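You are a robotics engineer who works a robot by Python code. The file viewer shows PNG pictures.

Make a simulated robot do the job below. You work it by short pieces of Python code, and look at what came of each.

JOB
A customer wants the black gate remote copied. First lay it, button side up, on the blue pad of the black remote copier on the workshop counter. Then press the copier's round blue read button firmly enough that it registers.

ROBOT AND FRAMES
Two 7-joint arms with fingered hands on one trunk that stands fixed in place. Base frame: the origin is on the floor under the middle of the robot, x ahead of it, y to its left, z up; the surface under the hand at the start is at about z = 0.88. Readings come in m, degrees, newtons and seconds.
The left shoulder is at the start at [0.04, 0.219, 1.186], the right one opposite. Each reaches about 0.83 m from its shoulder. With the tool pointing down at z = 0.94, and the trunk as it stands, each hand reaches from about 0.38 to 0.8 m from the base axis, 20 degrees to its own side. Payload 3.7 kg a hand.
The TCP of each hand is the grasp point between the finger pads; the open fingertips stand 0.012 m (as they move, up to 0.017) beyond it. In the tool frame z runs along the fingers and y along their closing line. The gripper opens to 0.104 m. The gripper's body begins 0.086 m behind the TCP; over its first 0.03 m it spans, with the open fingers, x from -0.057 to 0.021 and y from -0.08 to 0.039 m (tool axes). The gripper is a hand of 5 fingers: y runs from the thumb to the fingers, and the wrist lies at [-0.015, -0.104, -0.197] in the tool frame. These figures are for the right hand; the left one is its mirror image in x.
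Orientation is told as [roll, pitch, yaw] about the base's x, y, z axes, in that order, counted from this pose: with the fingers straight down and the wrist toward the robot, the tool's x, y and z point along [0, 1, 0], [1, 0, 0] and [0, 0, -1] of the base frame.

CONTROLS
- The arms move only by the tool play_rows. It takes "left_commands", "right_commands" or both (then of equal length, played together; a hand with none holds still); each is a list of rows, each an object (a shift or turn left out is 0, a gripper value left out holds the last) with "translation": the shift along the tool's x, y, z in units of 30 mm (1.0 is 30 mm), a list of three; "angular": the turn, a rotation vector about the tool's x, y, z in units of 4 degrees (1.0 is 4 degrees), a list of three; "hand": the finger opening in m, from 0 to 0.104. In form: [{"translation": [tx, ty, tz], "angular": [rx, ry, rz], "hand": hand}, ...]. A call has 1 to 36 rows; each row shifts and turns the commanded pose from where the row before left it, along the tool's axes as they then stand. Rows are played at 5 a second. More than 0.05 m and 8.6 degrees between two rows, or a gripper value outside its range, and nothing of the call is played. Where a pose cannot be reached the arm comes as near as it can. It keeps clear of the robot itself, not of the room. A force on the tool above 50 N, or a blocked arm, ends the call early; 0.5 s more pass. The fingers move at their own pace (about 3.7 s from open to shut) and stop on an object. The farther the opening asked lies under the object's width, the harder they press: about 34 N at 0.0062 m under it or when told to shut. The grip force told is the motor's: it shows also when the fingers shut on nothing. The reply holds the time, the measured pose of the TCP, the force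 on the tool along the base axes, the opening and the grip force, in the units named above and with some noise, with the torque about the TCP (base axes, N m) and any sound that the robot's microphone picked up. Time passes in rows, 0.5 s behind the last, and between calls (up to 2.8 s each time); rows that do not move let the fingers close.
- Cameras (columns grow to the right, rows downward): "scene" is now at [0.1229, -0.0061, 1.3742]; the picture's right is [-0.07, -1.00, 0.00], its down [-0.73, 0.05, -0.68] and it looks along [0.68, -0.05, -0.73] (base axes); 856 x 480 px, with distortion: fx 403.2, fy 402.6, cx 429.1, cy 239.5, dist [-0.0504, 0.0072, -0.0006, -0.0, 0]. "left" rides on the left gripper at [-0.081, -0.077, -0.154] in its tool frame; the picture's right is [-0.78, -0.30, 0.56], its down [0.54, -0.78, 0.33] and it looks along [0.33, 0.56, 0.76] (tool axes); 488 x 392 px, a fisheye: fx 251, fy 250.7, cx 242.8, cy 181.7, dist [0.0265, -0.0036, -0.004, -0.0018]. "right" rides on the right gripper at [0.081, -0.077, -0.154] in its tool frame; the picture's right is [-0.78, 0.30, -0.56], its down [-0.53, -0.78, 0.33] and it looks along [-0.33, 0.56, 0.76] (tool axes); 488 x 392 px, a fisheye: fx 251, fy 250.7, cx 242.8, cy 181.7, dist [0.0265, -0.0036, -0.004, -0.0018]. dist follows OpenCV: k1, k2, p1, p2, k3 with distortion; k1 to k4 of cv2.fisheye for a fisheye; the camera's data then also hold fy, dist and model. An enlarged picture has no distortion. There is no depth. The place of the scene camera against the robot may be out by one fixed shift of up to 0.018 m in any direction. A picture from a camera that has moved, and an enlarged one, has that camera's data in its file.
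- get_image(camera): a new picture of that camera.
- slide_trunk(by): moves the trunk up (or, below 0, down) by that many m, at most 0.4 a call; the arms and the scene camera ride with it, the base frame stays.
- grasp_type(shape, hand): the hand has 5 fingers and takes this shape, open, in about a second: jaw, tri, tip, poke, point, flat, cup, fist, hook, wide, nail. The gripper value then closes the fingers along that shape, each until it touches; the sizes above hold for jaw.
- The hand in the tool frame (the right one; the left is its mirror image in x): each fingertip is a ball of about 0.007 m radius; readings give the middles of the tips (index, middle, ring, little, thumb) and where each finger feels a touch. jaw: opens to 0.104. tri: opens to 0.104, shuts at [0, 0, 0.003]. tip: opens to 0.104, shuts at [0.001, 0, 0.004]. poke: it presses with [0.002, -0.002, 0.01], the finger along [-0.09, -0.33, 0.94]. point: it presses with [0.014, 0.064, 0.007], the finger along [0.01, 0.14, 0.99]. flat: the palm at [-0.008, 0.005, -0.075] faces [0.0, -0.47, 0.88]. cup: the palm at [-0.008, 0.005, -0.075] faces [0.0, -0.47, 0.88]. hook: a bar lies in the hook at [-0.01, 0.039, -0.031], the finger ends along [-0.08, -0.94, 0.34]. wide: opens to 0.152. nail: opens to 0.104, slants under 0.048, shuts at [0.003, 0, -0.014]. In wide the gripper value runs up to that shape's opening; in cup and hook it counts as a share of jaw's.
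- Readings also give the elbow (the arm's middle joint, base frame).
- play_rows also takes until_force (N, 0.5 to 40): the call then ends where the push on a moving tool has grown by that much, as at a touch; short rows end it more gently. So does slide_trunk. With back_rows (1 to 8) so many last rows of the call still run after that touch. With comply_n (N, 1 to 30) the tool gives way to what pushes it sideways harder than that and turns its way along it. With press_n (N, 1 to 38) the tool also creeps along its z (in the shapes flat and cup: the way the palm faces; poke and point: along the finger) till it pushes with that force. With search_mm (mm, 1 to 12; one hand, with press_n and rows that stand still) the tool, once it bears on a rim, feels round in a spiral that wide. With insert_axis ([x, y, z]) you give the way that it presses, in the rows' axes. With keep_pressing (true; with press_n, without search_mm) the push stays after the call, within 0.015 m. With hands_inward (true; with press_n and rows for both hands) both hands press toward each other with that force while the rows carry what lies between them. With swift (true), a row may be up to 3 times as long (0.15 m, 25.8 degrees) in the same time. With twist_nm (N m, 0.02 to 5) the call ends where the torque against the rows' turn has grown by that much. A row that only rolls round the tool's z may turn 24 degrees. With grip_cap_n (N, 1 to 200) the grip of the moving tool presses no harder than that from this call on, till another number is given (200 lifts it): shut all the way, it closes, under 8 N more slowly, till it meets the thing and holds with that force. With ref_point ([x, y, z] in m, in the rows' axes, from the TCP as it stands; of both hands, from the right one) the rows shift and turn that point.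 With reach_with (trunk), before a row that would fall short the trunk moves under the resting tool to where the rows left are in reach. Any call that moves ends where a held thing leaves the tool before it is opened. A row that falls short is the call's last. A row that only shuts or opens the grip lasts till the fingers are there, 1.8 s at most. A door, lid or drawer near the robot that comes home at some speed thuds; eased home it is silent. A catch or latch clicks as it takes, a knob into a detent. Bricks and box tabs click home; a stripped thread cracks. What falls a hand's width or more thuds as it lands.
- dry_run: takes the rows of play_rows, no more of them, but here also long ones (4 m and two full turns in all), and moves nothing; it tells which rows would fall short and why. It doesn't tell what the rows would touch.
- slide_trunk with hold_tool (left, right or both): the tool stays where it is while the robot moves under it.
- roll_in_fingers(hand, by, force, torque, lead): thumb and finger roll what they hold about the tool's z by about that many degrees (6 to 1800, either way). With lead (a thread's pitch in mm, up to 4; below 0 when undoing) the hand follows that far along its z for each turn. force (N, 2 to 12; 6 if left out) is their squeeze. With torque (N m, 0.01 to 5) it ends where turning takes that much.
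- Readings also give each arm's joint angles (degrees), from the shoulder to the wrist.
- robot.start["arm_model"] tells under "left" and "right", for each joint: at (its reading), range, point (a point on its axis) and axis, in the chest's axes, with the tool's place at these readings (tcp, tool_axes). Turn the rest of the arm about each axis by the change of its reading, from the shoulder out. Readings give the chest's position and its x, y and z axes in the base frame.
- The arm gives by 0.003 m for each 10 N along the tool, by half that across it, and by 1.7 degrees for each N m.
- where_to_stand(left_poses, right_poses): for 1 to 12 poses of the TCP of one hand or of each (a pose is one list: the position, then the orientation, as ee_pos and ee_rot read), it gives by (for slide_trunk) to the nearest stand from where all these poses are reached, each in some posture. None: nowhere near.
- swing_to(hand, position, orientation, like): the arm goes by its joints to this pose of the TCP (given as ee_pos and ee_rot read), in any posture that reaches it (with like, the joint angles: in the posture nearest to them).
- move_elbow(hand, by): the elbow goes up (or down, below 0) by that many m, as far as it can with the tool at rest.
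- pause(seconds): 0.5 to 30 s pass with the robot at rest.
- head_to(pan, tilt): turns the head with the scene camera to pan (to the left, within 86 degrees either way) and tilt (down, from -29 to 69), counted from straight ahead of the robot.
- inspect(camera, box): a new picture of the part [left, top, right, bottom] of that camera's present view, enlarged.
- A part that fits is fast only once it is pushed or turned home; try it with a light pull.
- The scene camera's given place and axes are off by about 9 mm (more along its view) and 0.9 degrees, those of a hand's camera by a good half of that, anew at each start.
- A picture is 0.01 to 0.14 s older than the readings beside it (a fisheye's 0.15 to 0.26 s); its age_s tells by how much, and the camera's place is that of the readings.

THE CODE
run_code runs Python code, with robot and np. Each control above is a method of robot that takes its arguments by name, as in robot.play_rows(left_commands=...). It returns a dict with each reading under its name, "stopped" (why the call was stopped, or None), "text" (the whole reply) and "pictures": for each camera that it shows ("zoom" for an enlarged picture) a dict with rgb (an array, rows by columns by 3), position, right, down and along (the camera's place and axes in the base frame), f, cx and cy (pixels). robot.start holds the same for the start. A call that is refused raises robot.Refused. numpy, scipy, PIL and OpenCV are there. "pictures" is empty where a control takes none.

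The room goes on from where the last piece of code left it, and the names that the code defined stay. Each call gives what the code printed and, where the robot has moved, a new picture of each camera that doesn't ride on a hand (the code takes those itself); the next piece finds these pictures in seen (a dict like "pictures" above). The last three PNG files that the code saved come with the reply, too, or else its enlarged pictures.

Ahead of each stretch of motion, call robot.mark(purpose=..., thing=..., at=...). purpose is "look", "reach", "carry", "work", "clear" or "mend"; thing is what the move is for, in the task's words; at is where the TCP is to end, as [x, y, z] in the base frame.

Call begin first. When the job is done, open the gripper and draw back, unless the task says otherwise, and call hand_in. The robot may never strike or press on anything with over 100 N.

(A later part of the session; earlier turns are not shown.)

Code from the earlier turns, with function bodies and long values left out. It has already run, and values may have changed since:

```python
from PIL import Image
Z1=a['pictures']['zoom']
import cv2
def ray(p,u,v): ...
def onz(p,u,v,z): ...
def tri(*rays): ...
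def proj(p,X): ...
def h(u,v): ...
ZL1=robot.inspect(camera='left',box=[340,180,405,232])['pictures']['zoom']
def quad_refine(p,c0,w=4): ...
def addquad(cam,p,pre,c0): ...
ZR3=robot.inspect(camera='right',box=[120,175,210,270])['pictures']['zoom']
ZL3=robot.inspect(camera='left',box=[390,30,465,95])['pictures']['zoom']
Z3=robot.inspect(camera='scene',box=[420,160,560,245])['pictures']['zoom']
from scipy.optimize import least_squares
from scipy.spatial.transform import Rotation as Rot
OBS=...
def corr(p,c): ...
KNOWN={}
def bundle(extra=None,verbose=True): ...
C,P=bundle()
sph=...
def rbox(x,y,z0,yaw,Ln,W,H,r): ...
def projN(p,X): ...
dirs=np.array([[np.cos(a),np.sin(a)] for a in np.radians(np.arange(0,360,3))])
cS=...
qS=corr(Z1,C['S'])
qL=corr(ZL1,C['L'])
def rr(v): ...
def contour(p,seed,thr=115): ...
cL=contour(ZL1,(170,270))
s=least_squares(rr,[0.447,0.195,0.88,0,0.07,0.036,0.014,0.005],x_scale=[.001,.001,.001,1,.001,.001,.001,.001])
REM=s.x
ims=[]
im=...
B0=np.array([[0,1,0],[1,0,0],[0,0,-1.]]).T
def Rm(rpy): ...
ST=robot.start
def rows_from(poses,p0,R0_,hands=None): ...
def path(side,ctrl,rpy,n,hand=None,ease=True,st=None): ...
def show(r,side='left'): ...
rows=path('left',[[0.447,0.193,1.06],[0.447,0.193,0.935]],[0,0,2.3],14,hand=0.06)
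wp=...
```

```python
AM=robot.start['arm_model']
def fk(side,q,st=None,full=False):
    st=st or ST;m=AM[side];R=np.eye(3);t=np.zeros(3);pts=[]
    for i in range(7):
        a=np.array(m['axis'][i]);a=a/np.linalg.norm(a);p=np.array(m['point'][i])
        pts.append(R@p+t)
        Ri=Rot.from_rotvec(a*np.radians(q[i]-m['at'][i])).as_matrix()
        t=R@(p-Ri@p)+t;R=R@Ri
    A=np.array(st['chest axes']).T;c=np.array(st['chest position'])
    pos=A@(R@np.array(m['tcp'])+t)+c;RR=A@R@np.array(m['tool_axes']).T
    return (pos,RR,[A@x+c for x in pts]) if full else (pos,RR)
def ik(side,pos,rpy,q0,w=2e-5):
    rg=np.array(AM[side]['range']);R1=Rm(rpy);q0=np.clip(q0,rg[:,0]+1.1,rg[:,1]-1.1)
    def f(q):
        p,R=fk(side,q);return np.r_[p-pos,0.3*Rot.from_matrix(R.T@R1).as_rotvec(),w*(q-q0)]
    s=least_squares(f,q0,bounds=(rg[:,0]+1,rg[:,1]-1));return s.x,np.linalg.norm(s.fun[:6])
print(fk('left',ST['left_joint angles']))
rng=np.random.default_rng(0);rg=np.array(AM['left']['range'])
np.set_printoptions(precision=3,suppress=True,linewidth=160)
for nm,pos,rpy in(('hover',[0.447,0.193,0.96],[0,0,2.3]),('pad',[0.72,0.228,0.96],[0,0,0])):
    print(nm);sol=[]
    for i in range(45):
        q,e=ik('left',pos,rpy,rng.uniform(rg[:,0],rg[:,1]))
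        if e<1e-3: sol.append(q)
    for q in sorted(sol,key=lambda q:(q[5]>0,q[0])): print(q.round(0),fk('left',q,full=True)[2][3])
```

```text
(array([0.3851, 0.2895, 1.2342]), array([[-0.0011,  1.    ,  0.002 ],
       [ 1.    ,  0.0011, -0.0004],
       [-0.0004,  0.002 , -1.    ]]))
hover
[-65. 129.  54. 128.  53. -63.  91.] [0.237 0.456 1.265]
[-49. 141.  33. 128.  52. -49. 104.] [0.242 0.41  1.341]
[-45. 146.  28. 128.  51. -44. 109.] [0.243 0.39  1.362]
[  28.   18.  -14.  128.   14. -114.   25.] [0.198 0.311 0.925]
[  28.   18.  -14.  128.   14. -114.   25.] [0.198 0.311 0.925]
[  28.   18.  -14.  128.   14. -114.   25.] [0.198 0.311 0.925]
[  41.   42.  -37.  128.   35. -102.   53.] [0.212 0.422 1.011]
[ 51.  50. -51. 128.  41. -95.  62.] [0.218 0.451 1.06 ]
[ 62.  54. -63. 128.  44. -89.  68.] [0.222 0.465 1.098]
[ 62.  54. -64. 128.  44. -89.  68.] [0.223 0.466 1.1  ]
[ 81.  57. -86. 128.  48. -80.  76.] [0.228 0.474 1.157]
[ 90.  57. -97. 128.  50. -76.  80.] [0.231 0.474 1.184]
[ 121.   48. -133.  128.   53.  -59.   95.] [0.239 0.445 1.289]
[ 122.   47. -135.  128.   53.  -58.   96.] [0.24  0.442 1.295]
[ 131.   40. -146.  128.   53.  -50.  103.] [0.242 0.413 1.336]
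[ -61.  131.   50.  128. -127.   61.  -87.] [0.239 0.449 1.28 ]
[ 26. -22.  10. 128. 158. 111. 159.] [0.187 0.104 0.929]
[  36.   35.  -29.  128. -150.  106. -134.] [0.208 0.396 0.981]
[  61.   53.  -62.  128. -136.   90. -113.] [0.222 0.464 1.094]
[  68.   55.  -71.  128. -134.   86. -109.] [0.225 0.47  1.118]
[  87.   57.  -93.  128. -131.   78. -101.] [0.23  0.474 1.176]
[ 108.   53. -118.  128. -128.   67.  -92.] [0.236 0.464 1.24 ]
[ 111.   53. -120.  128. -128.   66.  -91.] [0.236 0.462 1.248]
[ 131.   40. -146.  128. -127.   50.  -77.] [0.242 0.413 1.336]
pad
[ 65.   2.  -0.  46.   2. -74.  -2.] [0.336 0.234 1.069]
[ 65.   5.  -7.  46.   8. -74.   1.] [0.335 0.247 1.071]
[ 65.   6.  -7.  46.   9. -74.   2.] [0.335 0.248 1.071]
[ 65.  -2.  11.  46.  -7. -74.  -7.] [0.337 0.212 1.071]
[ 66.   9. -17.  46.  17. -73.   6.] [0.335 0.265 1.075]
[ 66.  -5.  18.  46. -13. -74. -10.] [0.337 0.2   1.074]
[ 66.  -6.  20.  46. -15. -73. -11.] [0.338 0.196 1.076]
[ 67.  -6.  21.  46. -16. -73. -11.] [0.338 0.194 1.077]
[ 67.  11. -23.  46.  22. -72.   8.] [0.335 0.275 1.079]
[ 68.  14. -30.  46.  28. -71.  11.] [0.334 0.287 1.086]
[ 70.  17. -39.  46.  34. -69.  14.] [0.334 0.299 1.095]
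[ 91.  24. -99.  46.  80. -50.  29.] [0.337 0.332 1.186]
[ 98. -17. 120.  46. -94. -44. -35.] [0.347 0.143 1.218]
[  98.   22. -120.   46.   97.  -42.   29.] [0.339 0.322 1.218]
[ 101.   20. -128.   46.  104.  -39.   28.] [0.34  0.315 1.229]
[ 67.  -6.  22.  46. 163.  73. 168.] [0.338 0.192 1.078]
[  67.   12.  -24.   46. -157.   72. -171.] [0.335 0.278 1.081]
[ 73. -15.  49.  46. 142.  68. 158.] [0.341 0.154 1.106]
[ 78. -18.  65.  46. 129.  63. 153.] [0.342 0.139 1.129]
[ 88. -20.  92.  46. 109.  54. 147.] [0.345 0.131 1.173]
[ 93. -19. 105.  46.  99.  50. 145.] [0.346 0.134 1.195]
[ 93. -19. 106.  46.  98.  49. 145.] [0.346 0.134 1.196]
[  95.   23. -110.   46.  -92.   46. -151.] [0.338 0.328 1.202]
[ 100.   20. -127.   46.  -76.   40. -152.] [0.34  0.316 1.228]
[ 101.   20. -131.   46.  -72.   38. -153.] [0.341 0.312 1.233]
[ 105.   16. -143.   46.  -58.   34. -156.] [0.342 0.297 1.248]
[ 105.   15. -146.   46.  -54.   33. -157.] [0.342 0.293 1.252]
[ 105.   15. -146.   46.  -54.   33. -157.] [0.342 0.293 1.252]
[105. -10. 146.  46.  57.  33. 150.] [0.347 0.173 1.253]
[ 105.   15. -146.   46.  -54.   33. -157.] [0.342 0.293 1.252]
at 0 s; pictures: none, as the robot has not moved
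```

```python
q0=np.array(ST['left_joint angles'])
for seed in ([33,30,-23,128,25,-110,40],[41,42,-37,128,35,-102,53],[55,52,-55,128,42,-93,64]):
    q1,e=ik('left',[0.447,0.193,0.96],[0,0,2.3],np.array(seed,float));print(q1,e)
    for s_ in np.linspace(0,1,9):
        p_,R_,pts=fk('left',q0+(q1-q0)*s_,full=True)
        print('  ',p_,'z',R_[:,2],'elbow',pts[3],'wrist',pts[5])
S0=corr(robot.start['pictures']['scene'],C['S'])
print(onz(S0,20,268,0.878),onz(S0,130,128,0.878),onz(S0,225,243,0.878),onz(S0,270,341,0.878))
```

```text
[  32.226   29.867  -23.822  128.11    25.159 -109.272   39.376] 1.454410338081962e-07
   [0.385 0.29  1.234] z [ 0.002 -0.    -1.   ] elbow [0.055 0.481 1.366] wrist [0.28  0.304 1.431]
   [0.388 0.351 1.197] z [ 0.002 -0.005 -1.   ] elbow [0.049 0.513 1.308] wrist [0.282 0.357 1.394]
   [0.39  0.391 1.147] z [-0.017 -0.014 -1.   ] elbow [0.05  0.532 1.246] wrist [0.288 0.392 1.346]
   [0.394 0.407 1.093] z [-0.045 -0.024 -0.999] elbow [0.061 0.537 1.182] wrist [0.298 0.405 1.294]
   [0.402 0.398 1.04 ] z [-0.072 -0.029 -0.997] elbow [0.08  0.528 1.12 ] wrist [0.311 0.397 1.245]
   [0.414 0.369 0.997] z [-0.088 -0.028 -0.996] elbow [0.106 0.506 1.064] wrist [0.326 0.369 1.203]
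   [0.427 0.321 0.967] z [-0.085 -0.019 -0.996] elbow [0.138 0.471 1.017] wrist [0.339 0.324 1.173]
   [0.439 0.261 0.955] z [-0.056 -0.008 -0.998] elbow [0.171 0.426 0.982] wrist [0.345 0.267 1.157]
   [0.447 0.193 0.96 ] z [ 0. -0. -1.] elbow [0.204 0.371 0.959] wrist [0.342 0.204 1.157]
[  40.965   41.943  -37.131  128.106   34.824 -101.73    52.854] 4.429548513369499e-08
   [0.385 0.29  1.234] z [ 0.002 -0.    -1.   ] elbow [0.055 0.481 1.366] wrist [0.28  0.304 1.431]
   [0.387 0.349 1.198] z [-0.003 -0.022 -1.   ] elbow [0.046 0.51  1.316] wrist [0.282 0.355 1.395]
   [0.388 0.386 1.15 ] z [-0.025 -0.046 -0.999] elbow [0.046 0.528 1.261] wrist [0.288 0.388 1.35 ]
   [0.391 0.4   1.098] z [-0.055 -0.067 -0.996] elbow [0.055 0.537 1.206] wrist [0.297 0.401 1.301]
   [0.399 0.391 1.047] z [-0.084 -0.079 -0.993] elbow [0.074 0.534 1.152] wrist [0.311 0.394 1.253]
   [0.411 0.362 1.005] z [-0.102 -0.077 -0.992] elbow [0.102 0.521 1.103] wrist [0.326 0.367 1.212]
   [0.425 0.316 0.975] z [-0.099 -0.059 -0.993] elbow [0.135 0.497 1.063] wrist [0.339 0.323 1.182]
   [0.438 0.259 0.96 ] z [-0.067 -0.031 -0.997] elbow [0.173 0.464 1.032] wrist [0.346 0.267 1.163]
   [0.447 0.193 0.96 ] z [ 0. -0. -1.] elbow [0.212 0.423 1.012] wrist [0.342 0.204 1.157]
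[ 54.962  51.244 -55.13  128.103  42.021 -92.799  64.149] 6.329966468069033e-08
   [0.385 0.29  1.234] z [ 0.002 -0.    -1.   ] elbow [0.055 0.481 1.366] wrist [0.28  0.304 1.431]
   [0.386 0.348 1.199] z [ 0.    -0.039 -0.999] elbow [0.041 0.507 1.321] wrist [0.281 0.356 1.396]
   [0.387 0.384 1.153] z [-0.017 -0.081 -0.997] elbow [0.039 0.526 1.272] wrist [0.286 0.389 1.352]
   [0.391 0.396 1.102] z [-0.044 -0.116 -0.992] elbow [0.047 0.535 1.223] wrist [0.296 0.402 1.304]
   [0.399 0.385 1.053] z [-0.073 -0.137 -0.988] elbow [0.067 0.536 1.176] wrist [0.31  0.394 1.258]
   [0.412 0.354 1.012] z [-0.093 -0.136 -0.986] elbow [0.097 0.529 1.136] wrist [0.326 0.365 1.218]
   [0.426 0.308 0.982] z [-0.096 -0.109 -0.989] elbow [0.134 0.512 1.104] wrist [0.34  0.321 1.188]
   [0.438 0.253 0.965] z [-0.067 -0.061 -0.996] elbow [0.176 0.488 1.083] wrist [0.346 0.265 1.168]
   [0.447 0.193 0.96 ] z [ 0. -0. -1.] elbow [0.22  0.457 1.073] wrist [0.342 0.204 1.157]
[0.541 0.607 0.878] [0.94  0.61  0.878] [0.58  0.295 0.878] [0.4   0.186 0.878]
at 0 s; pictures: none, as the robot has not moved
```

```python
robot.mark(purpose='reach',thing='black gate remote',at=[0.447,0.193,0.895])
r=robot.grasp_type(shape='tri',hand='left')
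ST=robot.swing_to(hand='left',position=[0.447,0.193,0.97],orientation=[0,0,2.3],like=[43,44,-40,128,36,-100,55])
show(ST)
L1=robot.get_image(camera='left')['pictures']['left']
im=cv2.resize(L1['rgb'],None,fx=2,fy=2,interpolation=cv2.INTER_CUBIC)
q=corr(L1,C['L'])
for n,X in P.items(): cv2.circle(im,tuple((proj(q,X)*2+0.5).round().astype(int)),2,(255,0,0),-1)
Image.fromarray(im).save('a.png')
```

```text
Traceback (most recent call last):
  File "code11", line 4, in <module>
    ST=robot.swing_to(hand='left',position=[0.447,0.193,0.97],orientation=[0,0,2.3],like=[43,44,-40,128,36,-100,55])
Refused: it found no way there; nothing moved
at 1 s; pictures: scene
```

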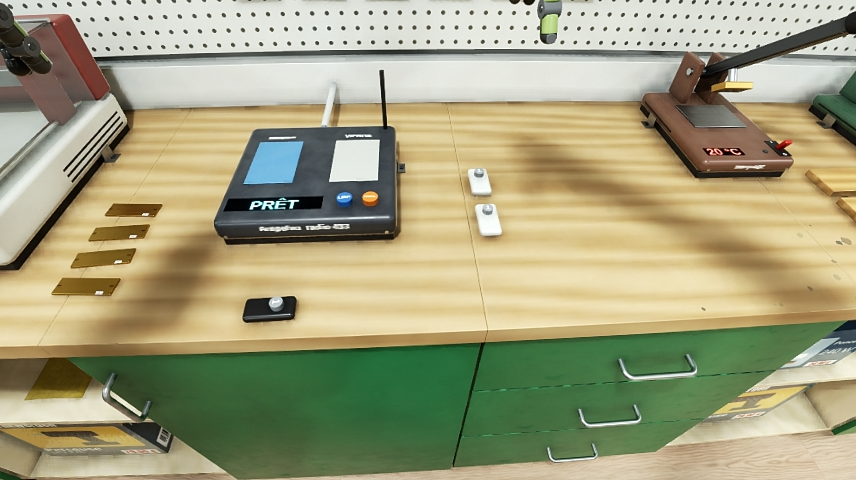

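```python
show(r);ST=r
done=False
for z in (0.97,1.0):
    for like in ([55,51,-55,128,42,-93,64],[68,55,-71,128,46,-86,71],[81,57,-86,128,48,-80,76]):
        q1,e=ik('left',[0.447,0.193,z],[0,0,2.3],np.array(like,float))
        try:
            ST=robot.swing_to(hand='left',position=[0.447,0.193,z],orientation=[0,0,2.3],like=q1.round(1).tolist());done=True;print('went',z,q1);break
        except robot.Refused as ex: print(z,q1,ex)
    if done: break
def handpic(name='a.png',pts=None):
    Lx=robot.get_image(camera='left')['pictures']['left']
    im=cv2.resize(Lx['rgb'],None,fx=2,fy=2,interpolation=cv2.INTER_CUBIC)
    q=corr(Lx,C['L'])
    for X in (pts if pts is not None else P.values()): cv2.circle(im,tuple(int(a) for a in (proj(q,X)*2+0.5).round()),2,(255,0,0),-1)
    Image.fromarray(im).save(name);return Lx
if done:
    show(ST);L1=handpic()
```

```text
t: 0.9
left_ee_pos: [0.3866, 0.2892, 1.2325]
left_ee_rot: [-0.1, 0.1, 0.0]
left_wrist_force: [0.2, 0.3, -0.4]
left_torque: [0.01, 0.01, 0.01]
left_opening: 0.1022
left_grasp_force: 0.1
left_shape: tri
left_fingertips: [[-0.0091, 0.0578, 0.0029], [0.0091, 0.059, 0.0048], [0.0248, -0.0071, -0.0527], [0.0381, -0.0089, -0.0553], [-0.0002, -0.0592, 0.0027]]
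left_joint angles: [0.4, 122.6, 33.4, 116.9, 110.2, -72.1, 42.8]
left_elbow: [0.0538, 0.4795, 1.3649]
trunk travel left (down, up): [-0.423, 0.049]
chest position: [0.002, 0.0017, 1.1848]
chest axes: [[1.0, 0.0, -0.0016], [0.0, 1.0, -0.0008], [0.0016, 0.0008, 1.0]]
head pan, tilt: [-4.1, 46.8]
went 0.97 [ 56.109  50.984 -54.257 128.247  43.444 -94.128  63.851]
t: 4.6
left_ee_pos: [0.4459, 0.1921, 0.9702]
left_ee_rot: [0.3, 0.1, 2.3]
left_wrist_force: [1.0, 0.1, -0.5]
left_torque: [0.0, -0.01, -0.02]
left_opening: 0.1022
left_grasp_force: 0.1
left_shape: tri
left_fingertips: [[-0.0091, 0.0578, 0.0029], [0.0091, 0.059, 0.0048], [0.0252, -0.0071, -0.0548], [0.0375, -0.0083, -0.0613], [0.0, -0.0597, 0.0019]]
left_joint angles: [54.9, 50.5, -52.5, 128.8, 43.1, -95.5, 63.2]
left_elbow: [0.2218, 0.4528, 1.0712]
trunk travel left (down, up): [-0.423, 0.049]
chest position: [0.0026, -0.0001, 1.1851]
chest axes: [[1.0, 0.0, -0.0024], [0.0, 1.0, -0.0005], [0.0024, 0.0005, 1.0]]
head pan, tilt: [-4.1, 46.8]
at 5 s; pictures: scene, a.png
```

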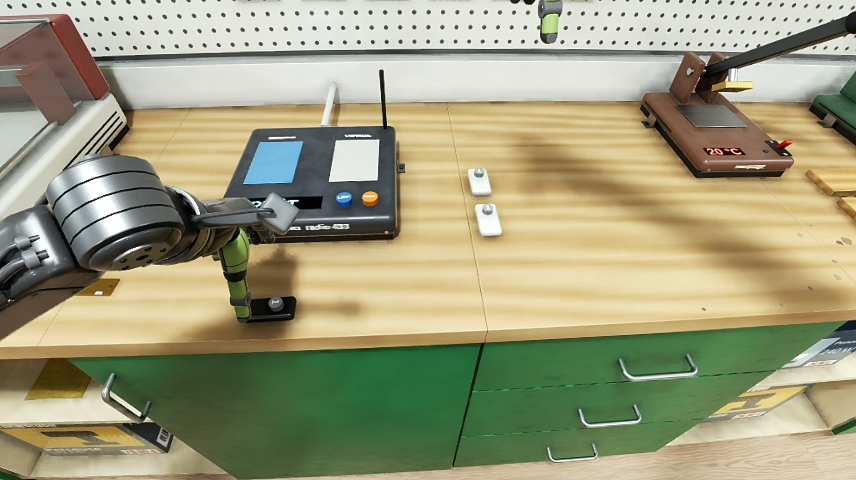

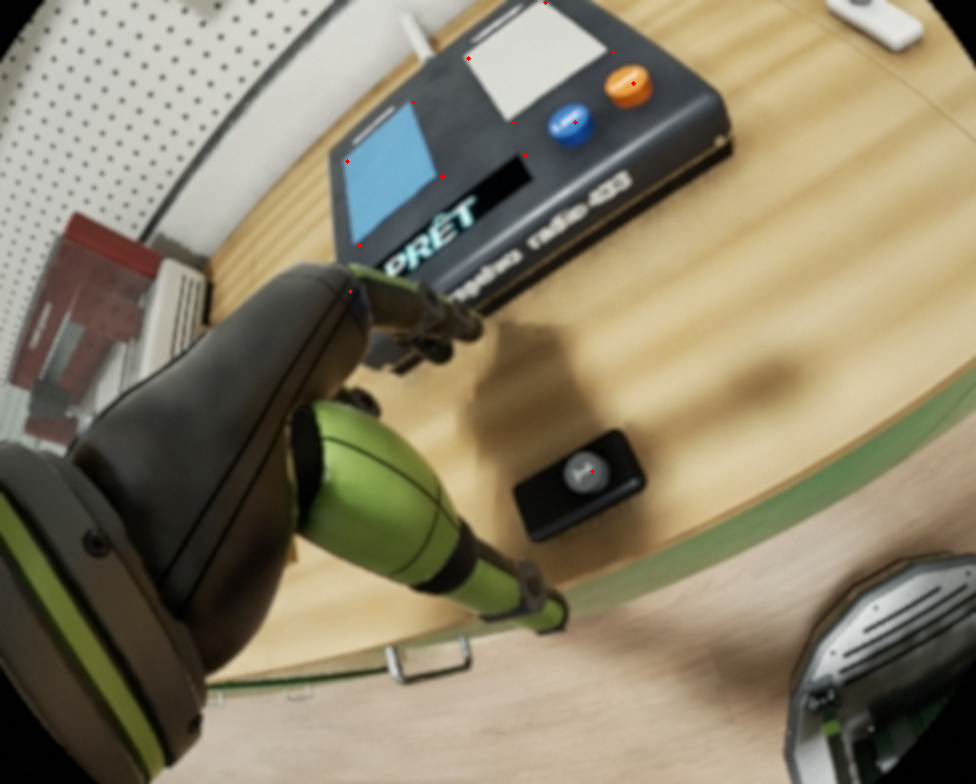

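```python
np.set_printoptions(precision=4,suppress=True,linewidth=160)
ZL4=robot.inspect(camera='left',box=[245,200,335,285])['pictures']['zoom']
ZL5=robot.inspect(camera='left',box=[160,0,335,135])['pictures']['zoom']
print(ZL4['position'],ZL5['position'],L1['position'],ZL4['along'],ZL5['along'],L1['along'])
Image.fromarray(np.hstack([ZL4['rgb'],ZL5['rgb']])).save('a.png')
for n in P: print(n,proj(corr(ZL5,C['L']),P[n]))
```

```text
[0.373  0.1092 1.1243] [0.373  0.1092 1.1243] [0.373  0.1092 1.1243] [ 0.5404  0.3575 -0.7617] [ 0.5404  0.3575 -0.7617] [ 0.5404  0.3575 -0.7617]
copie [414.2771 196.2773]
dBL [ 74.6753 468.2296]
dBR [274.5861 306.491 ]
lire [335.9545 259.9241]
padBL [ 63.6082 308.2628]
padBR [140.807 232.649]
padFL [ 83.2869 415.0447]
padFR [177.878  333.8753]
rb [348.9308 672.8827]
w1 [ 699.3334 -133.3909]
w2 [889.8948 -99.7091]
wBL [206.8222 167.9669]
wBR [308.167  68.514]
wFL [260.7589 262.5594]
wFR [392.3423 149.763 ]
at 5 s; pictures: a.png
```

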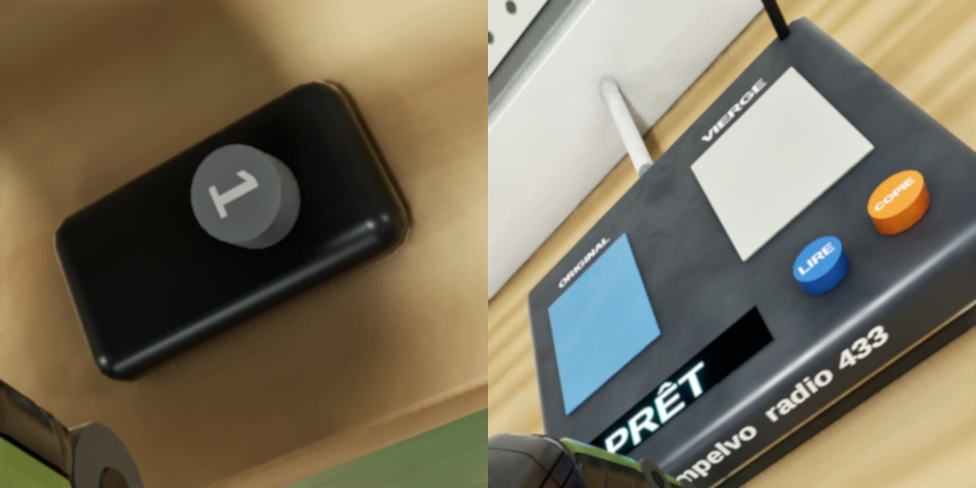

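```python
addquad('L',ZL5,'pad',[(60,308),(137,233),(173,333),(78,415)])
addquad('L',ZL5,'w',[(203,169),(304,67),(386,147),(256,261)])
OBS+=[('L',ZL5,'lire',(329,258),1.5),('L',ZL5,'copie',(407,193.5),1.5),('L',ZL5,'dBR',(268,306),1.5),('L',ZL4,'rb',(236,194),2)]
def bundle(extra=None,verbose=True):
    names=sorted({o[2] for o in OBS if sum(1 for q in OBS if q[2]==o[2])>1 and o[2] not in KNOWN})
    X0=np.array([tri(*[ray(o[1],*o[3]) for o in OBS if o[2]==n])[0] for n in names])
    cams='SLR';key=lambda p:tuple(p['position'])+tuple(p['along'])
    keys=sorted({key(o[1]) for o in OBS});nk=len(keys);o0=18+6*nk
    def unpack(x):
        C={c:x[6*i:6*i+6] for i,c in enumerate(cams)}
        C.update({k:x[18+6*i:24+6*i] for i,k in enumerate(keys)})
        P=dict(zip(names,x[o0:].reshape(-1,3)));P.update(KNOWN);return C,P
    def res(x):
        C,P=unpack(x);r=[];cache={}
        for cam,p,n,uv,s in OBS:
            if n in P:
                if id(p) not in cache: cache[id(p)]=corr(p,C[cam]+C[key(p)])
                r+=list((proj(cache[id(p)],P[n])-uv)/s)
        r+=list(C['S'][:3]/[0.006,0.006,0.009])+list(C['S'][3:]/np.radians(0.55))
        for c in 'LR': r+=list(C[c][:3]/[0.0027,0.0027,0.004])+list(C[c][3:]/np.radians(0.32))
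        for k in keys: r+=list(C[k][:3]/0.0004)+list(C[k][3:]/np.radians(0.07))
        zs=np.array([P[a+b][2] for a in('pad','w') for b in('BL','BR','FR','FL')])
        r+=list((zs-zs.mean())/0.0005)
        if extra: r+=extra(C,P)
        return np.array(r)
    s=least_squares(res,np.r_[np.zeros(o0),X0.ravel()],x_scale=0.01)
    C,P=unpack(s.x);cov=np.linalg.inv(s.jac.T@s.jac);sd=np.sqrt(np.diag(cov))
    if verbose:
        print('cost',2*s.cost,'dof',len(s.fun)-len(s.x))
        for c in cams: print(c,C[c][:3],np.degrees(C[c][3:]))
        for i,n in enumerate(names): print(n,P[n],sd[o0+3*i:o0+3+3*i])
    return C,P
C,P=bundle()
def cc(p,cam): return corr(p,C[cam]+C.get(tuple(p['position'])+tuple(p['along']),0))
qS=cc(Z1,'S');qL=cc(ZL1,'L')
s=least_squares(rr,REM,x_scale=[.001,.001,.001,1,.001,.001,.001,.001]);REM=s.x;print(REM)
q=cc(ZL4,'L');im=q['rgb'].copy();cv2.polylines(im,[cv2.convexHull(projN(q,rbox(*REM)).astype(np.float32)).round().astype(np.int32)],True,(255,0,0),1)
Image.fromarray(im).save('a.png')
def tips(st,side='left'): return np.array(st[side+'_ee_pos'])+np.array(st[side+'_fingertips'])@Rm(st[side+'_ee_rot']).T
def drawtips(q,st,side='left'):
    im=q['rgb'].copy()
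    for X in tips(st,side):
        uv=proj(q,X);cv2.circle(im,tuple(int(a) for a in uv.round()),int(q['f']*0.007/((X-q['position'])@q['along'])),(255,0,0),1)
    return im
Z4=robot.inspect(camera='scene',box=[200,260,320,335])['pictures']['zoom']
Image.fromarray(drawtips(cc(Z4,'S'),ST)).save('b.png')
ZL6=robot.inspect(camera='left',box=[170,135,320,325])['pictures']['zoom']
Image.fromarray(drawtips(cc(ZL6,'L'),ST)).resize((976,976),Image.LANCZOS).save('c.png')
```

```text
pad L [[59.3, 307.1], [136.1, 230.6], [172.1, 333.2], [77.8, 415.5]]
w L [[201.6, 165.9], [302.9, 65.6], [386.4, 146.8], [254.7, 261.6]]
cost 30.66048315443939 dof 77
S [-0.0099  0.0037  0.0168] [-0.2865  0.2755 -1.0379]
L [ 0.0003 -0.0021  0.0024] [-0.2434 -0.3434  0.188 ]
R [ 0.001   0.0021 -0.006 ] [-0.0219 -0.1279 -0.0263]
copie [0.6067 0.0582 0.9487] [0.0027 0.0022 0.003 ]
dBL [0.6222 0.2817 0.9393] [0.0029 0.0025 0.0031]
dBR [0.6212 0.133  0.9389] [0.0028 0.0023 0.0031]
lire [0.6067 0.0979 0.9487] [0.0026 0.0022 0.0029]
padBL [0.7765 0.2668 0.9399] [0.003  0.0026 0.0029]
padBR [0.7762 0.1873 0.94  ] [0.0029 0.0025 0.0029]
padFL [0.6571 0.2672 0.9397] [0.0027 0.0024 0.0028]
padFR [0.6569 0.1876 0.9398] [0.0026 0.0023 0.0029]
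rb [0.4457 0.1817 0.9072] [0.0025 0.0022 0.003 ]
w1 [ 0.7182 -0.1323  0.9062] [0.0032 0.0026 0.0036]
w2 [ 0.6189 -0.1325  0.9065] [0.0028 0.0025 0.0034]
wBL [0.7765 0.1279 0.9398] [0.0029 0.0024 0.0029]
wBR [0.7762 0.0484 0.9398] [0.0029 0.0024 0.0029]
wFL [0.6569 0.1281 0.9397] [0.0026 0.0023 0.0029]
wFR [0.6564 0.0483 0.9399] [0.0026 0.0022 0.0029]
[0.4457 0.1938 0.8824 2.2775 0.0686 0.0341 0.0146 0.0049]
at 5 s; pictures: a.png, b.png, c.png
```

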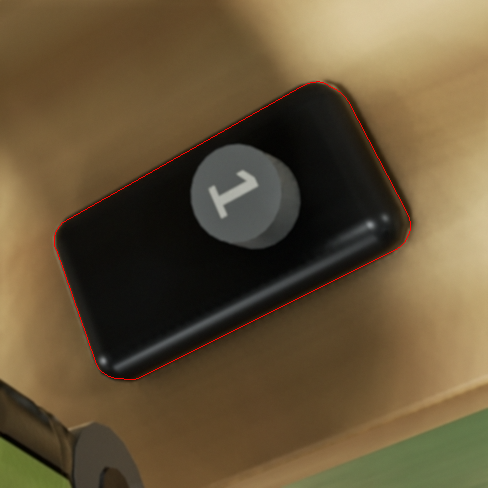

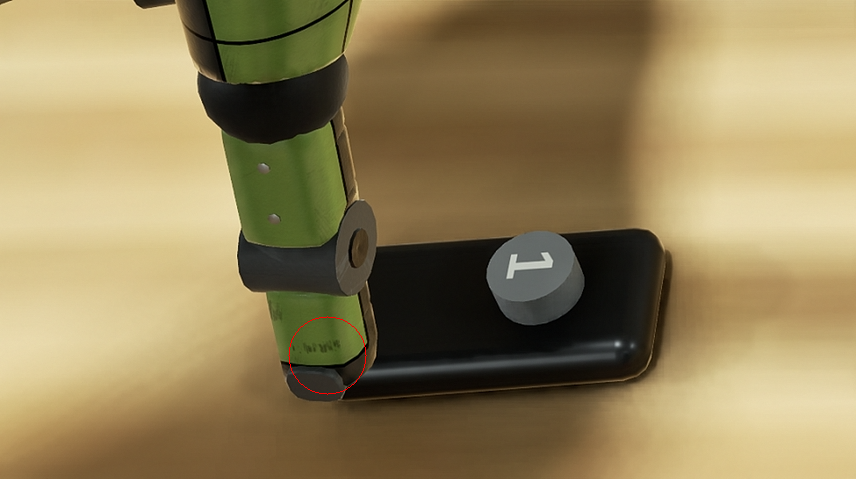

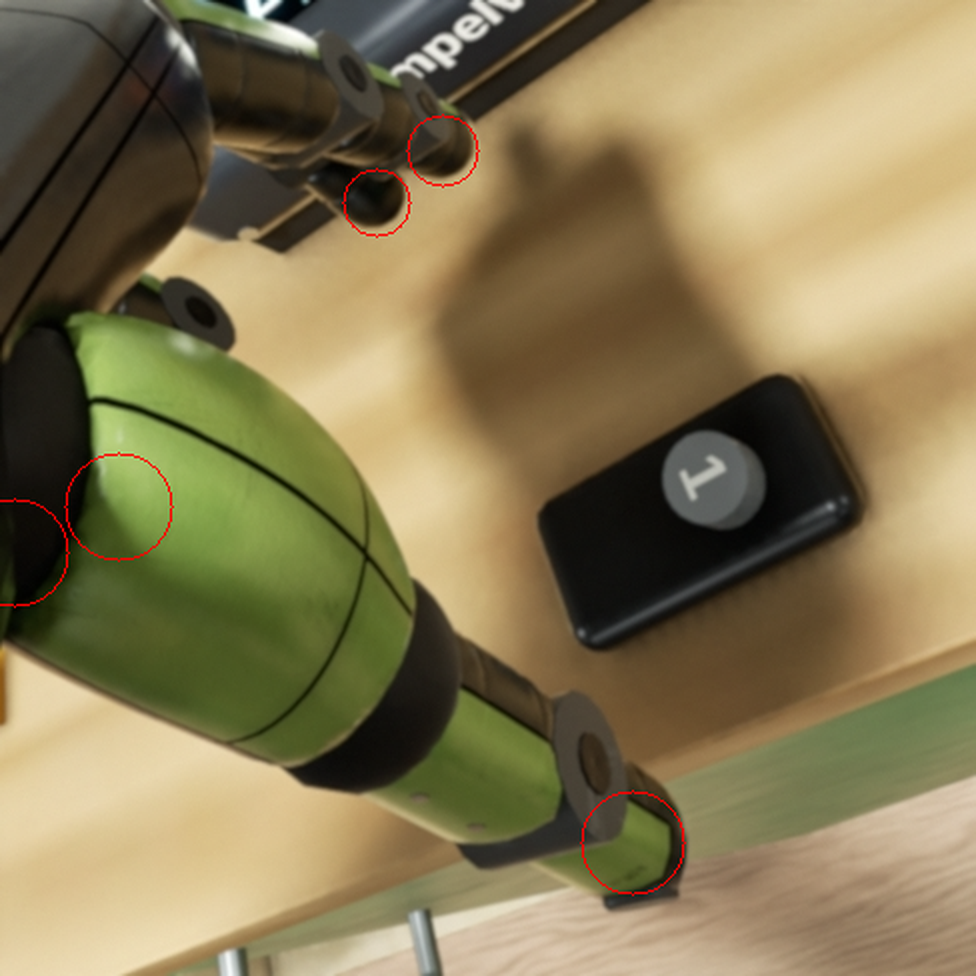

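```python
robot.mark(purpose='reach',thing='black gate remote',at=[0.4457,0.193,0.898])
rows=path('left',[[0.4457,0.193,0.910]],[0,0,2.3],8,hand=0.054)
ST=robot.play_rows(left_commands=rows);show(ST)
if ST['stopped'] is None:
    rows=path('left',[[0.4457,0.193,0.895]],[0,0,2.3],10,ease=False)
    ST=robot.play_rows(left_commands=rows,until_force=2.5);show(ST)
print(tips(ST))
Z5=robot.inspect(camera='scene',box=[215,265,335,340])['pictures']['zoom']
Image.fromarray(drawtips(cc(Z5,'S'),ST)).save('b.png')
ZL7=robot.inspect(camera='left',box=[190,160,330,300])['pictures']['zoom']
Image.fromarray(drawtips(cc(ZL7,'L'),ST)).resize((976,976),Image.LANCZOS).save('c.png')
```

```text
t: 6.5
left_ee_pos: [0.4479, 0.1936, 0.9093]
left_ee_rot: [-0.2, 0.0, 2.3]
left_wrist_force: [-0.2, 0.5, 0.9]
left_torque: [0.0, -0.01, 0.0]
left_opening: 0.0527
left_grasp_force: 0.0
left_shape: tri
left_fingertips: [[-0.0076, 0.0334, 0.0039], [0.0082, 0.0347, 0.0043], [0.0252, -0.0071, -0.0548], [0.0368, -0.0089, -0.0616], [0.0001, -0.0351, 0.0037]]
left_joint angles: [46.8, 51.3, -56.1, 126.7, 34.3, -87.2, 64.1]
left_elbow: [0.2011, 0.4538, 1.0496]
left joints allow a turn about the tool's z of: [230.0, -100.0]
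trunk travel left (down, up): [-0.423, 0.049]
chest position: [0.0025, -0.0001, 1.1851]
chest axes: [[1.0, 0.0, -0.0022], [0.0, 1.0, -0.0005], [0.0022, 0.0005, 1.0]]
head pan, tilt: [-4.1, 46.8]
t: 8.9
left_ee_pos: [0.4458, 0.1918, 0.8956]
left_ee_rot: [-0.2, 0.0, 2.3]
left_wrist_force: [-0.3, 0.7, 2.0]
left_torque: [0.01, -0.03, -0.01]
left_opening: 0.053
left_grasp_force: 0.1
left_shape: tri
left_fingertips: [[-0.0076, 0.0334, 0.0039], [0.0082, 0.0347, 0.0043], [0.0252, -0.0071, -0.0548], [0.0368, -0.0089, -0.0616], [0.0001, -0.0351, 0.0037]]
left_joint angles: [45.0, 51.3, -56.9, 126.3, 32.1, -85.6, 64.7]
left_elbow: [0.1974, 0.4545, 1.043]
left joints allow a turn about the tool's z of: [230.0, -100.0]
trunk travel left (down, up): [-0.423, 0.049]
chest position: [0.0024, -0.0001, 1.1851]
chest axes: [[1.0, 0.0, -0.0022], [0.0, 1.0, -0.0005], [0.0022, 0.0005, 1.0]]
head pan, tilt: [-4.1, 46.8]
[[0.4795 0.1855 0.8917]
 [0.4801 0.2014 0.8913]
 [0.4377 0.2169 0.9503]
 [0.4354 0.2284 0.9571]
 [0.4107 0.1905 0.8919]]
at 9 s; pictures: scene, b.png, c.png
```

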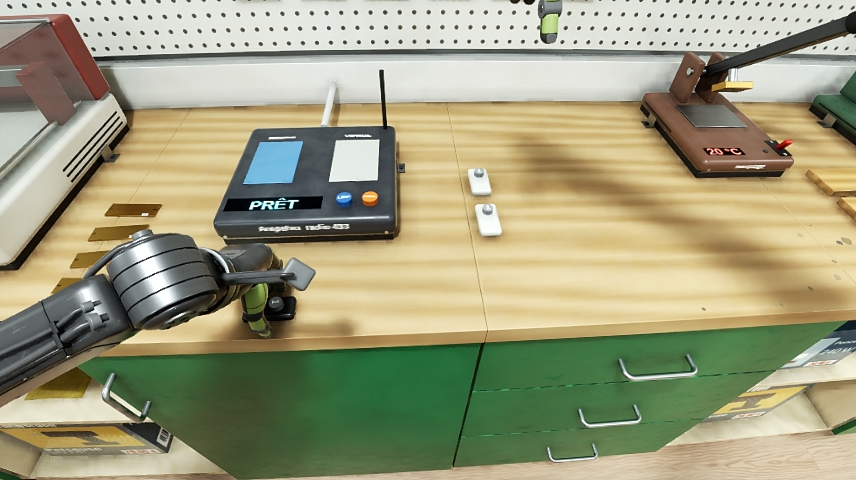

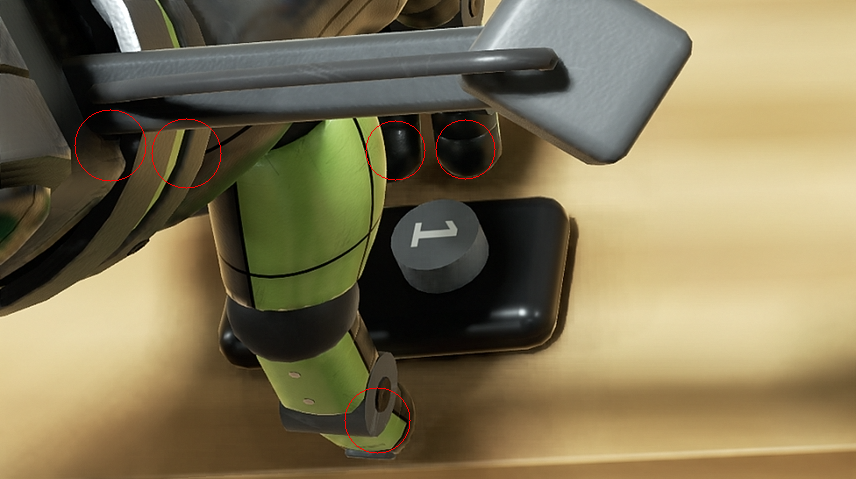

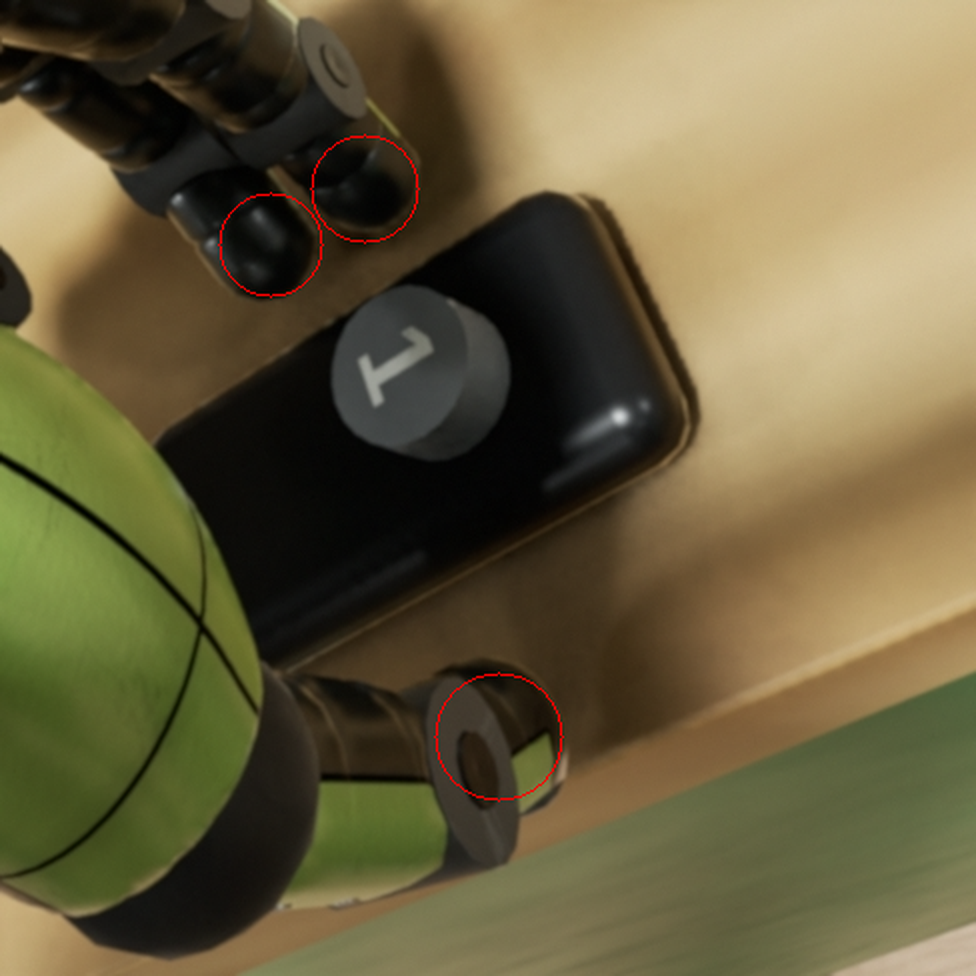

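```python
ST=robot.play_rows(left_commands=[{'hand':0.0}]*2,grip_cap_n=12);show(ST)
print(tips(ST))
ZL8=robot.inspect(camera='left',box=[190,160,330,300])['pictures']['zoom']
q=cc(ZL8,'L');im=drawtips(q,ST);cv2.polylines(im,[cv2.convexHull(projN(q,rbox(*REM)).astype(np.float32)).round().astype(np.int32)],True,(0,255,255),1)
Image.fromarray(im).resize((976,976),Image.LANCZOS).save('c.png')
GR=ST
```

```text
t: 10.8
left_ee_pos: [0.4459, 0.1917, 0.8956]
left_ee_rot: [-0.2, 0.0, 2.3]
left_wrist_force: [0.5, 0.3, 0.1]
left_mean force: [0.2, 0.1, 0.04]
left_torque: [-0.03, -0.02, -0.01]
left_opening: 0.0312
left_grasp_force: 12.0
left_shape: tri
left_fingertips: [[-0.0093, 0.0217, 0.0041], [0.008, 0.0224, 0.0038], [0.0248, -0.0078, -0.0623], [0.0362, -0.0079, -0.0675], [-0.0009, -0.0237, 0.0028]]
left_touch: [[-0.0089, 0.0173, 0.0043], [0.0082, 0.0166, 0.0036], -, -, [-0.0001, -0.0193, 0.0027]]
left_joint angles: [45.0, 51.3, -56.9, 126.3, 32.1, -85.6, 64.7]
left_elbow: [0.1974, 0.4545, 1.043]
left joints allow a turn about the tool's z of: [230.0, -100.0]
trunk travel left (down, up): [-0.423, 0.049]
chest position: [0.0025, -0.0001, 1.1851]
chest axes: [[1.0, 0.0, -0.0023], [0.0, 1.0, -0.0005], [0.0023, 0.0005, 1.0]]
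head pan, tilt: [-4.1, 46.8]
[[0.468  0.1833 0.8915]
 [0.468  0.2006 0.8918]
 [0.4371 0.2164 0.9578]
 [0.4365 0.2278 0.963 ]
 [0.4223 0.1898 0.8928]]
at 11 s; pictures: scene, c.png
```

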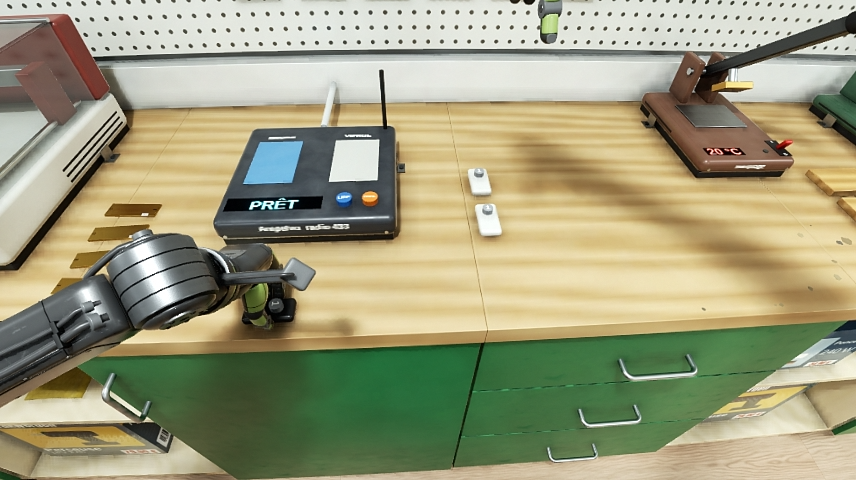

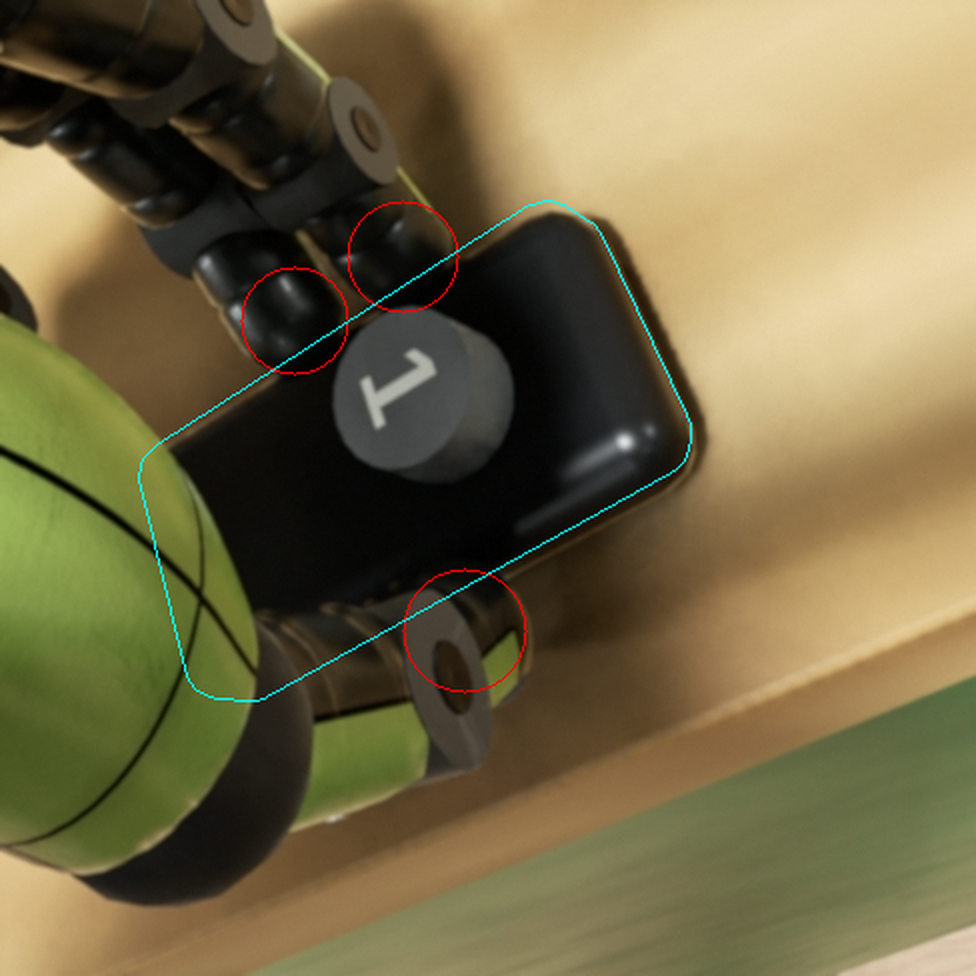

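```python
rows=path('left',[[0.446,0.192,1.02],[0.53,0.203,1.02],[0.714,0.2254,1.03],[0.714,0.2254,0.970]],[0,0,0],18)
d=robot.dry_run(left_commands=rows)['text'];print(d)
if d.startswith('every row'):
    robot.mark(purpose='carry',thing='black gate remote',at=[0.716,0.2254,0.953])
    ST=robot.play_rows(left_commands=rows);show(ST)
    ZL9=robot.inspect(camera='left',box=[160,115,370,335])['pictures']['zoom']
    Z6=robot.inspect(camera='scene',box=[220,125,330,195])['pictures']['zoom']
    q=cc(ZL9,'L');im=drawtips(q,ST)
    cv2.polylines(im,[projN(q,np.array([P['pad'+k] for k in('BL','BR','FR','FL')])).round().astype(np.int32)],True,(255,255,0),1)
    Image.fromarray(im).resize((976,976),Image.LANCZOS).save('c.png');Image.fromarray(Z6['rgb']).save('b.png')
```

```text
every row is in reach
left fingertips at the last pose, as now bent (base frame): [[0.735, 0.218, 0.966], [0.735, 0.235, 0.967], [0.706, 0.252, 1.033], [0.705, 0.263, 1.038], [0.689, 0.227, 0.967]]
t: 15.3
left_ee_pos: [0.7134, 0.2274, 0.9707]
left_ee_rot: [0.0, -0.3, 0.2]
left_wrist_force: [0.0, 0.3, -0.5]
left_torque: [0.0, 0.05, 0.01]
left_opening: 0.0311
left_grasp_force: 12.2
left_shape: tri
left_fingertips: [[-0.0093, 0.0217, 0.0041], [0.008, 0.0224, 0.0038], [0.0254, -0.0053, -0.0656], [0.0375, -0.0064, -0.0711], [-0.0009, -0.0237, 0.0028]]
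left_touch: [[-0.0093, 0.0169, 0.0039], [0.0081, 0.0169, 0.0045], -, -, [0.0, -0.0194, 0.0025]]
left_joint angles: [73.8, 23.3, -53.9, 52.8, 45.8, -68.1, 22.5]
left_elbow: [0.3306, 0.3292, 1.1142]
left joints allow a turn about the tool's z of: [40.0, -60.0]
trunk travel left (down, up): [-0.423, 0.049]
chest position: [0.0032, 0.0015, 1.1852]
chest axes: [[1.0, 0.0, -0.0035], [0.0, 1.0, -0.0002], [0.0035, 0.0002, 1.0]]
head pan, tilt: [-4.1, 46.8]
at 15 s; pictures: scene, c.png, b.png
```

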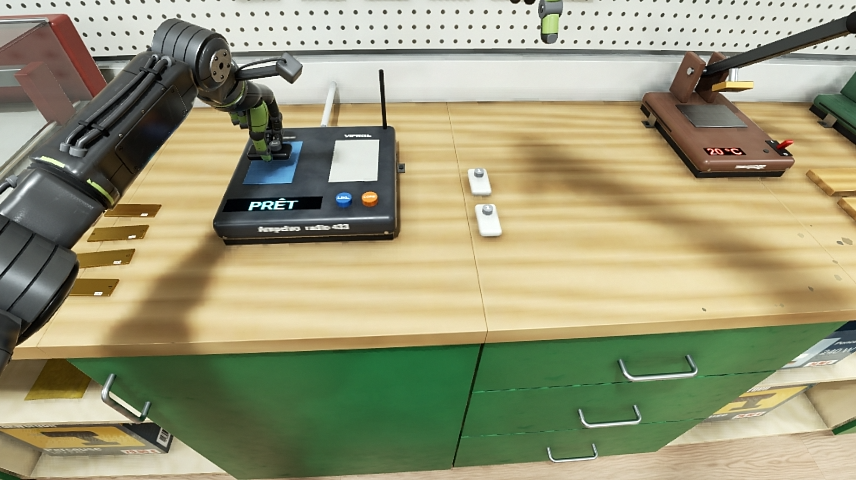

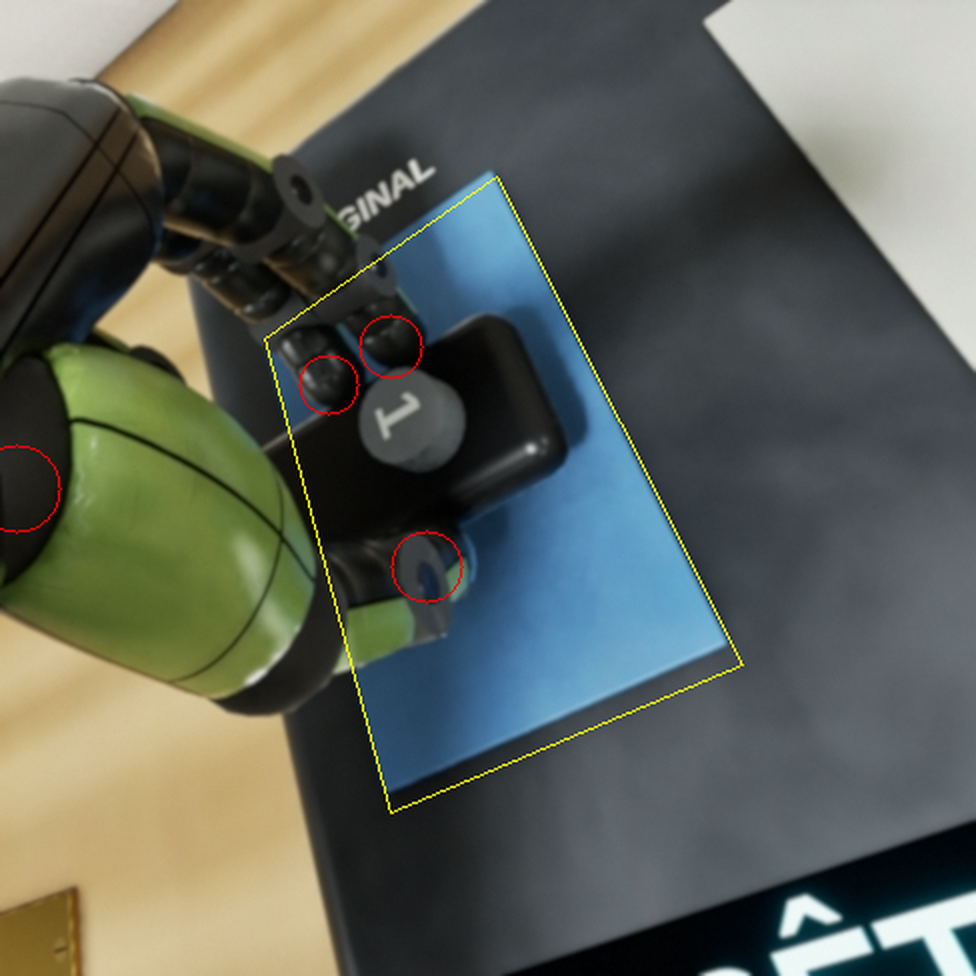

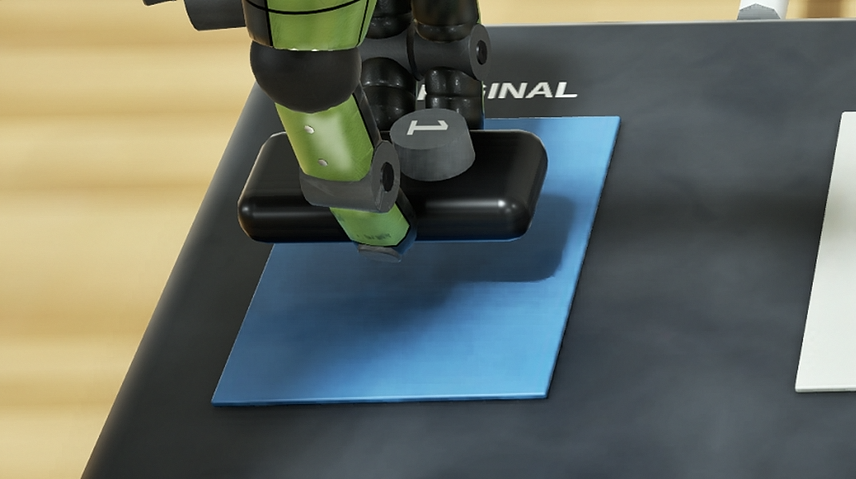

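```python
OBS+=[('L',ZL9,'padBR',h(493,170),1.2),('L',ZL9,'padFR',h(727,646),1.2),('L',ZL9,'padFL',h(383,795),1.5),('L',ZL9,'wBL',h(704,22),1.2),('L',ZL9,'rb2',h(401,414),1.2),
('S',Z6,'padBR',(620,116),2),('S',Z6,'padFR',(547,395),2),('S',Z6,'padFL',(211,403),2),('S',Z6,'wFL',(795,388),2),('S',Z6,'wBL',(841,112),2),('S',Z6,'rb2',(429,129),2)]
C,P=bundle()
PC=np.mean([P['pad'+k] for k in('BL','BR','FR','FL')],0);print(PC)
print('remote centre now',P['rb2']+[0,0.012,-0.0248],'shift',PC-(P['rb2']+[0,0.012,-0.0248]))
```

```text
cost 44.39792381769869 dof 96
S [-0.0092  0.0045  0.0154] [-0.2787  0.2364 -1.0041]
L [ 0.0005 -0.0014  0.0027] [-0.2656 -0.4017  0.1428]
R [ 0.002   0.0018 -0.0057] [ 0.04   -0.1079 -0.004 ]
copie [0.6086 0.0583 0.9464] [0.0026 0.0021 0.0028]
dBL [0.6243 0.2834 0.937 ] [0.0027 0.0024 0.0029]
dBR [0.6234 0.1337 0.9365] [0.0027 0.0022 0.0029]
lire [0.6087 0.0983 0.9463] [0.0024 0.0021 0.0028]
padBL [0.7798 0.2685 0.9375] [0.0027 0.0023 0.0027]
padBR [0.7793 0.1885 0.9377] [0.0026 0.0022 0.0027]
padFL [0.6597 0.269  0.9373] [0.0025 0.0022 0.0026]
padFR [0.6597 0.1889 0.9371] [0.0024 0.0021 0.0026]
rb [0.4462 0.1825 0.905 ] [0.0024 0.0022 0.0029]
rb2 [0.7133 0.2161 0.978 ] [0.0026 0.0023 0.0028]
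w1 [ 0.7215 -0.1336  0.903 ] [0.003  0.0023 0.0033]
w2 [ 0.6214 -0.1338  0.9033] [0.0026 0.0023 0.0032]
wBL [0.7796 0.1286 0.9374] [0.0025 0.0022 0.0027]
wBR [0.7795 0.0485 0.9375] [0.0026 0.0022 0.0027]
wFL [0.6593 0.1287 0.9373] [0.0024 0.0021 0.0027]
wFR [0.6588 0.0484 0.9375] [0.0024 0.0021 0.0027]
[0.7196 0.2287 0.9374]
remote centre now [0.7133 0.2281 0.9532] shift [ 0.0064  0.0006 -0.0158]
at 15 s; pictures: none, as the robot has not moved
```

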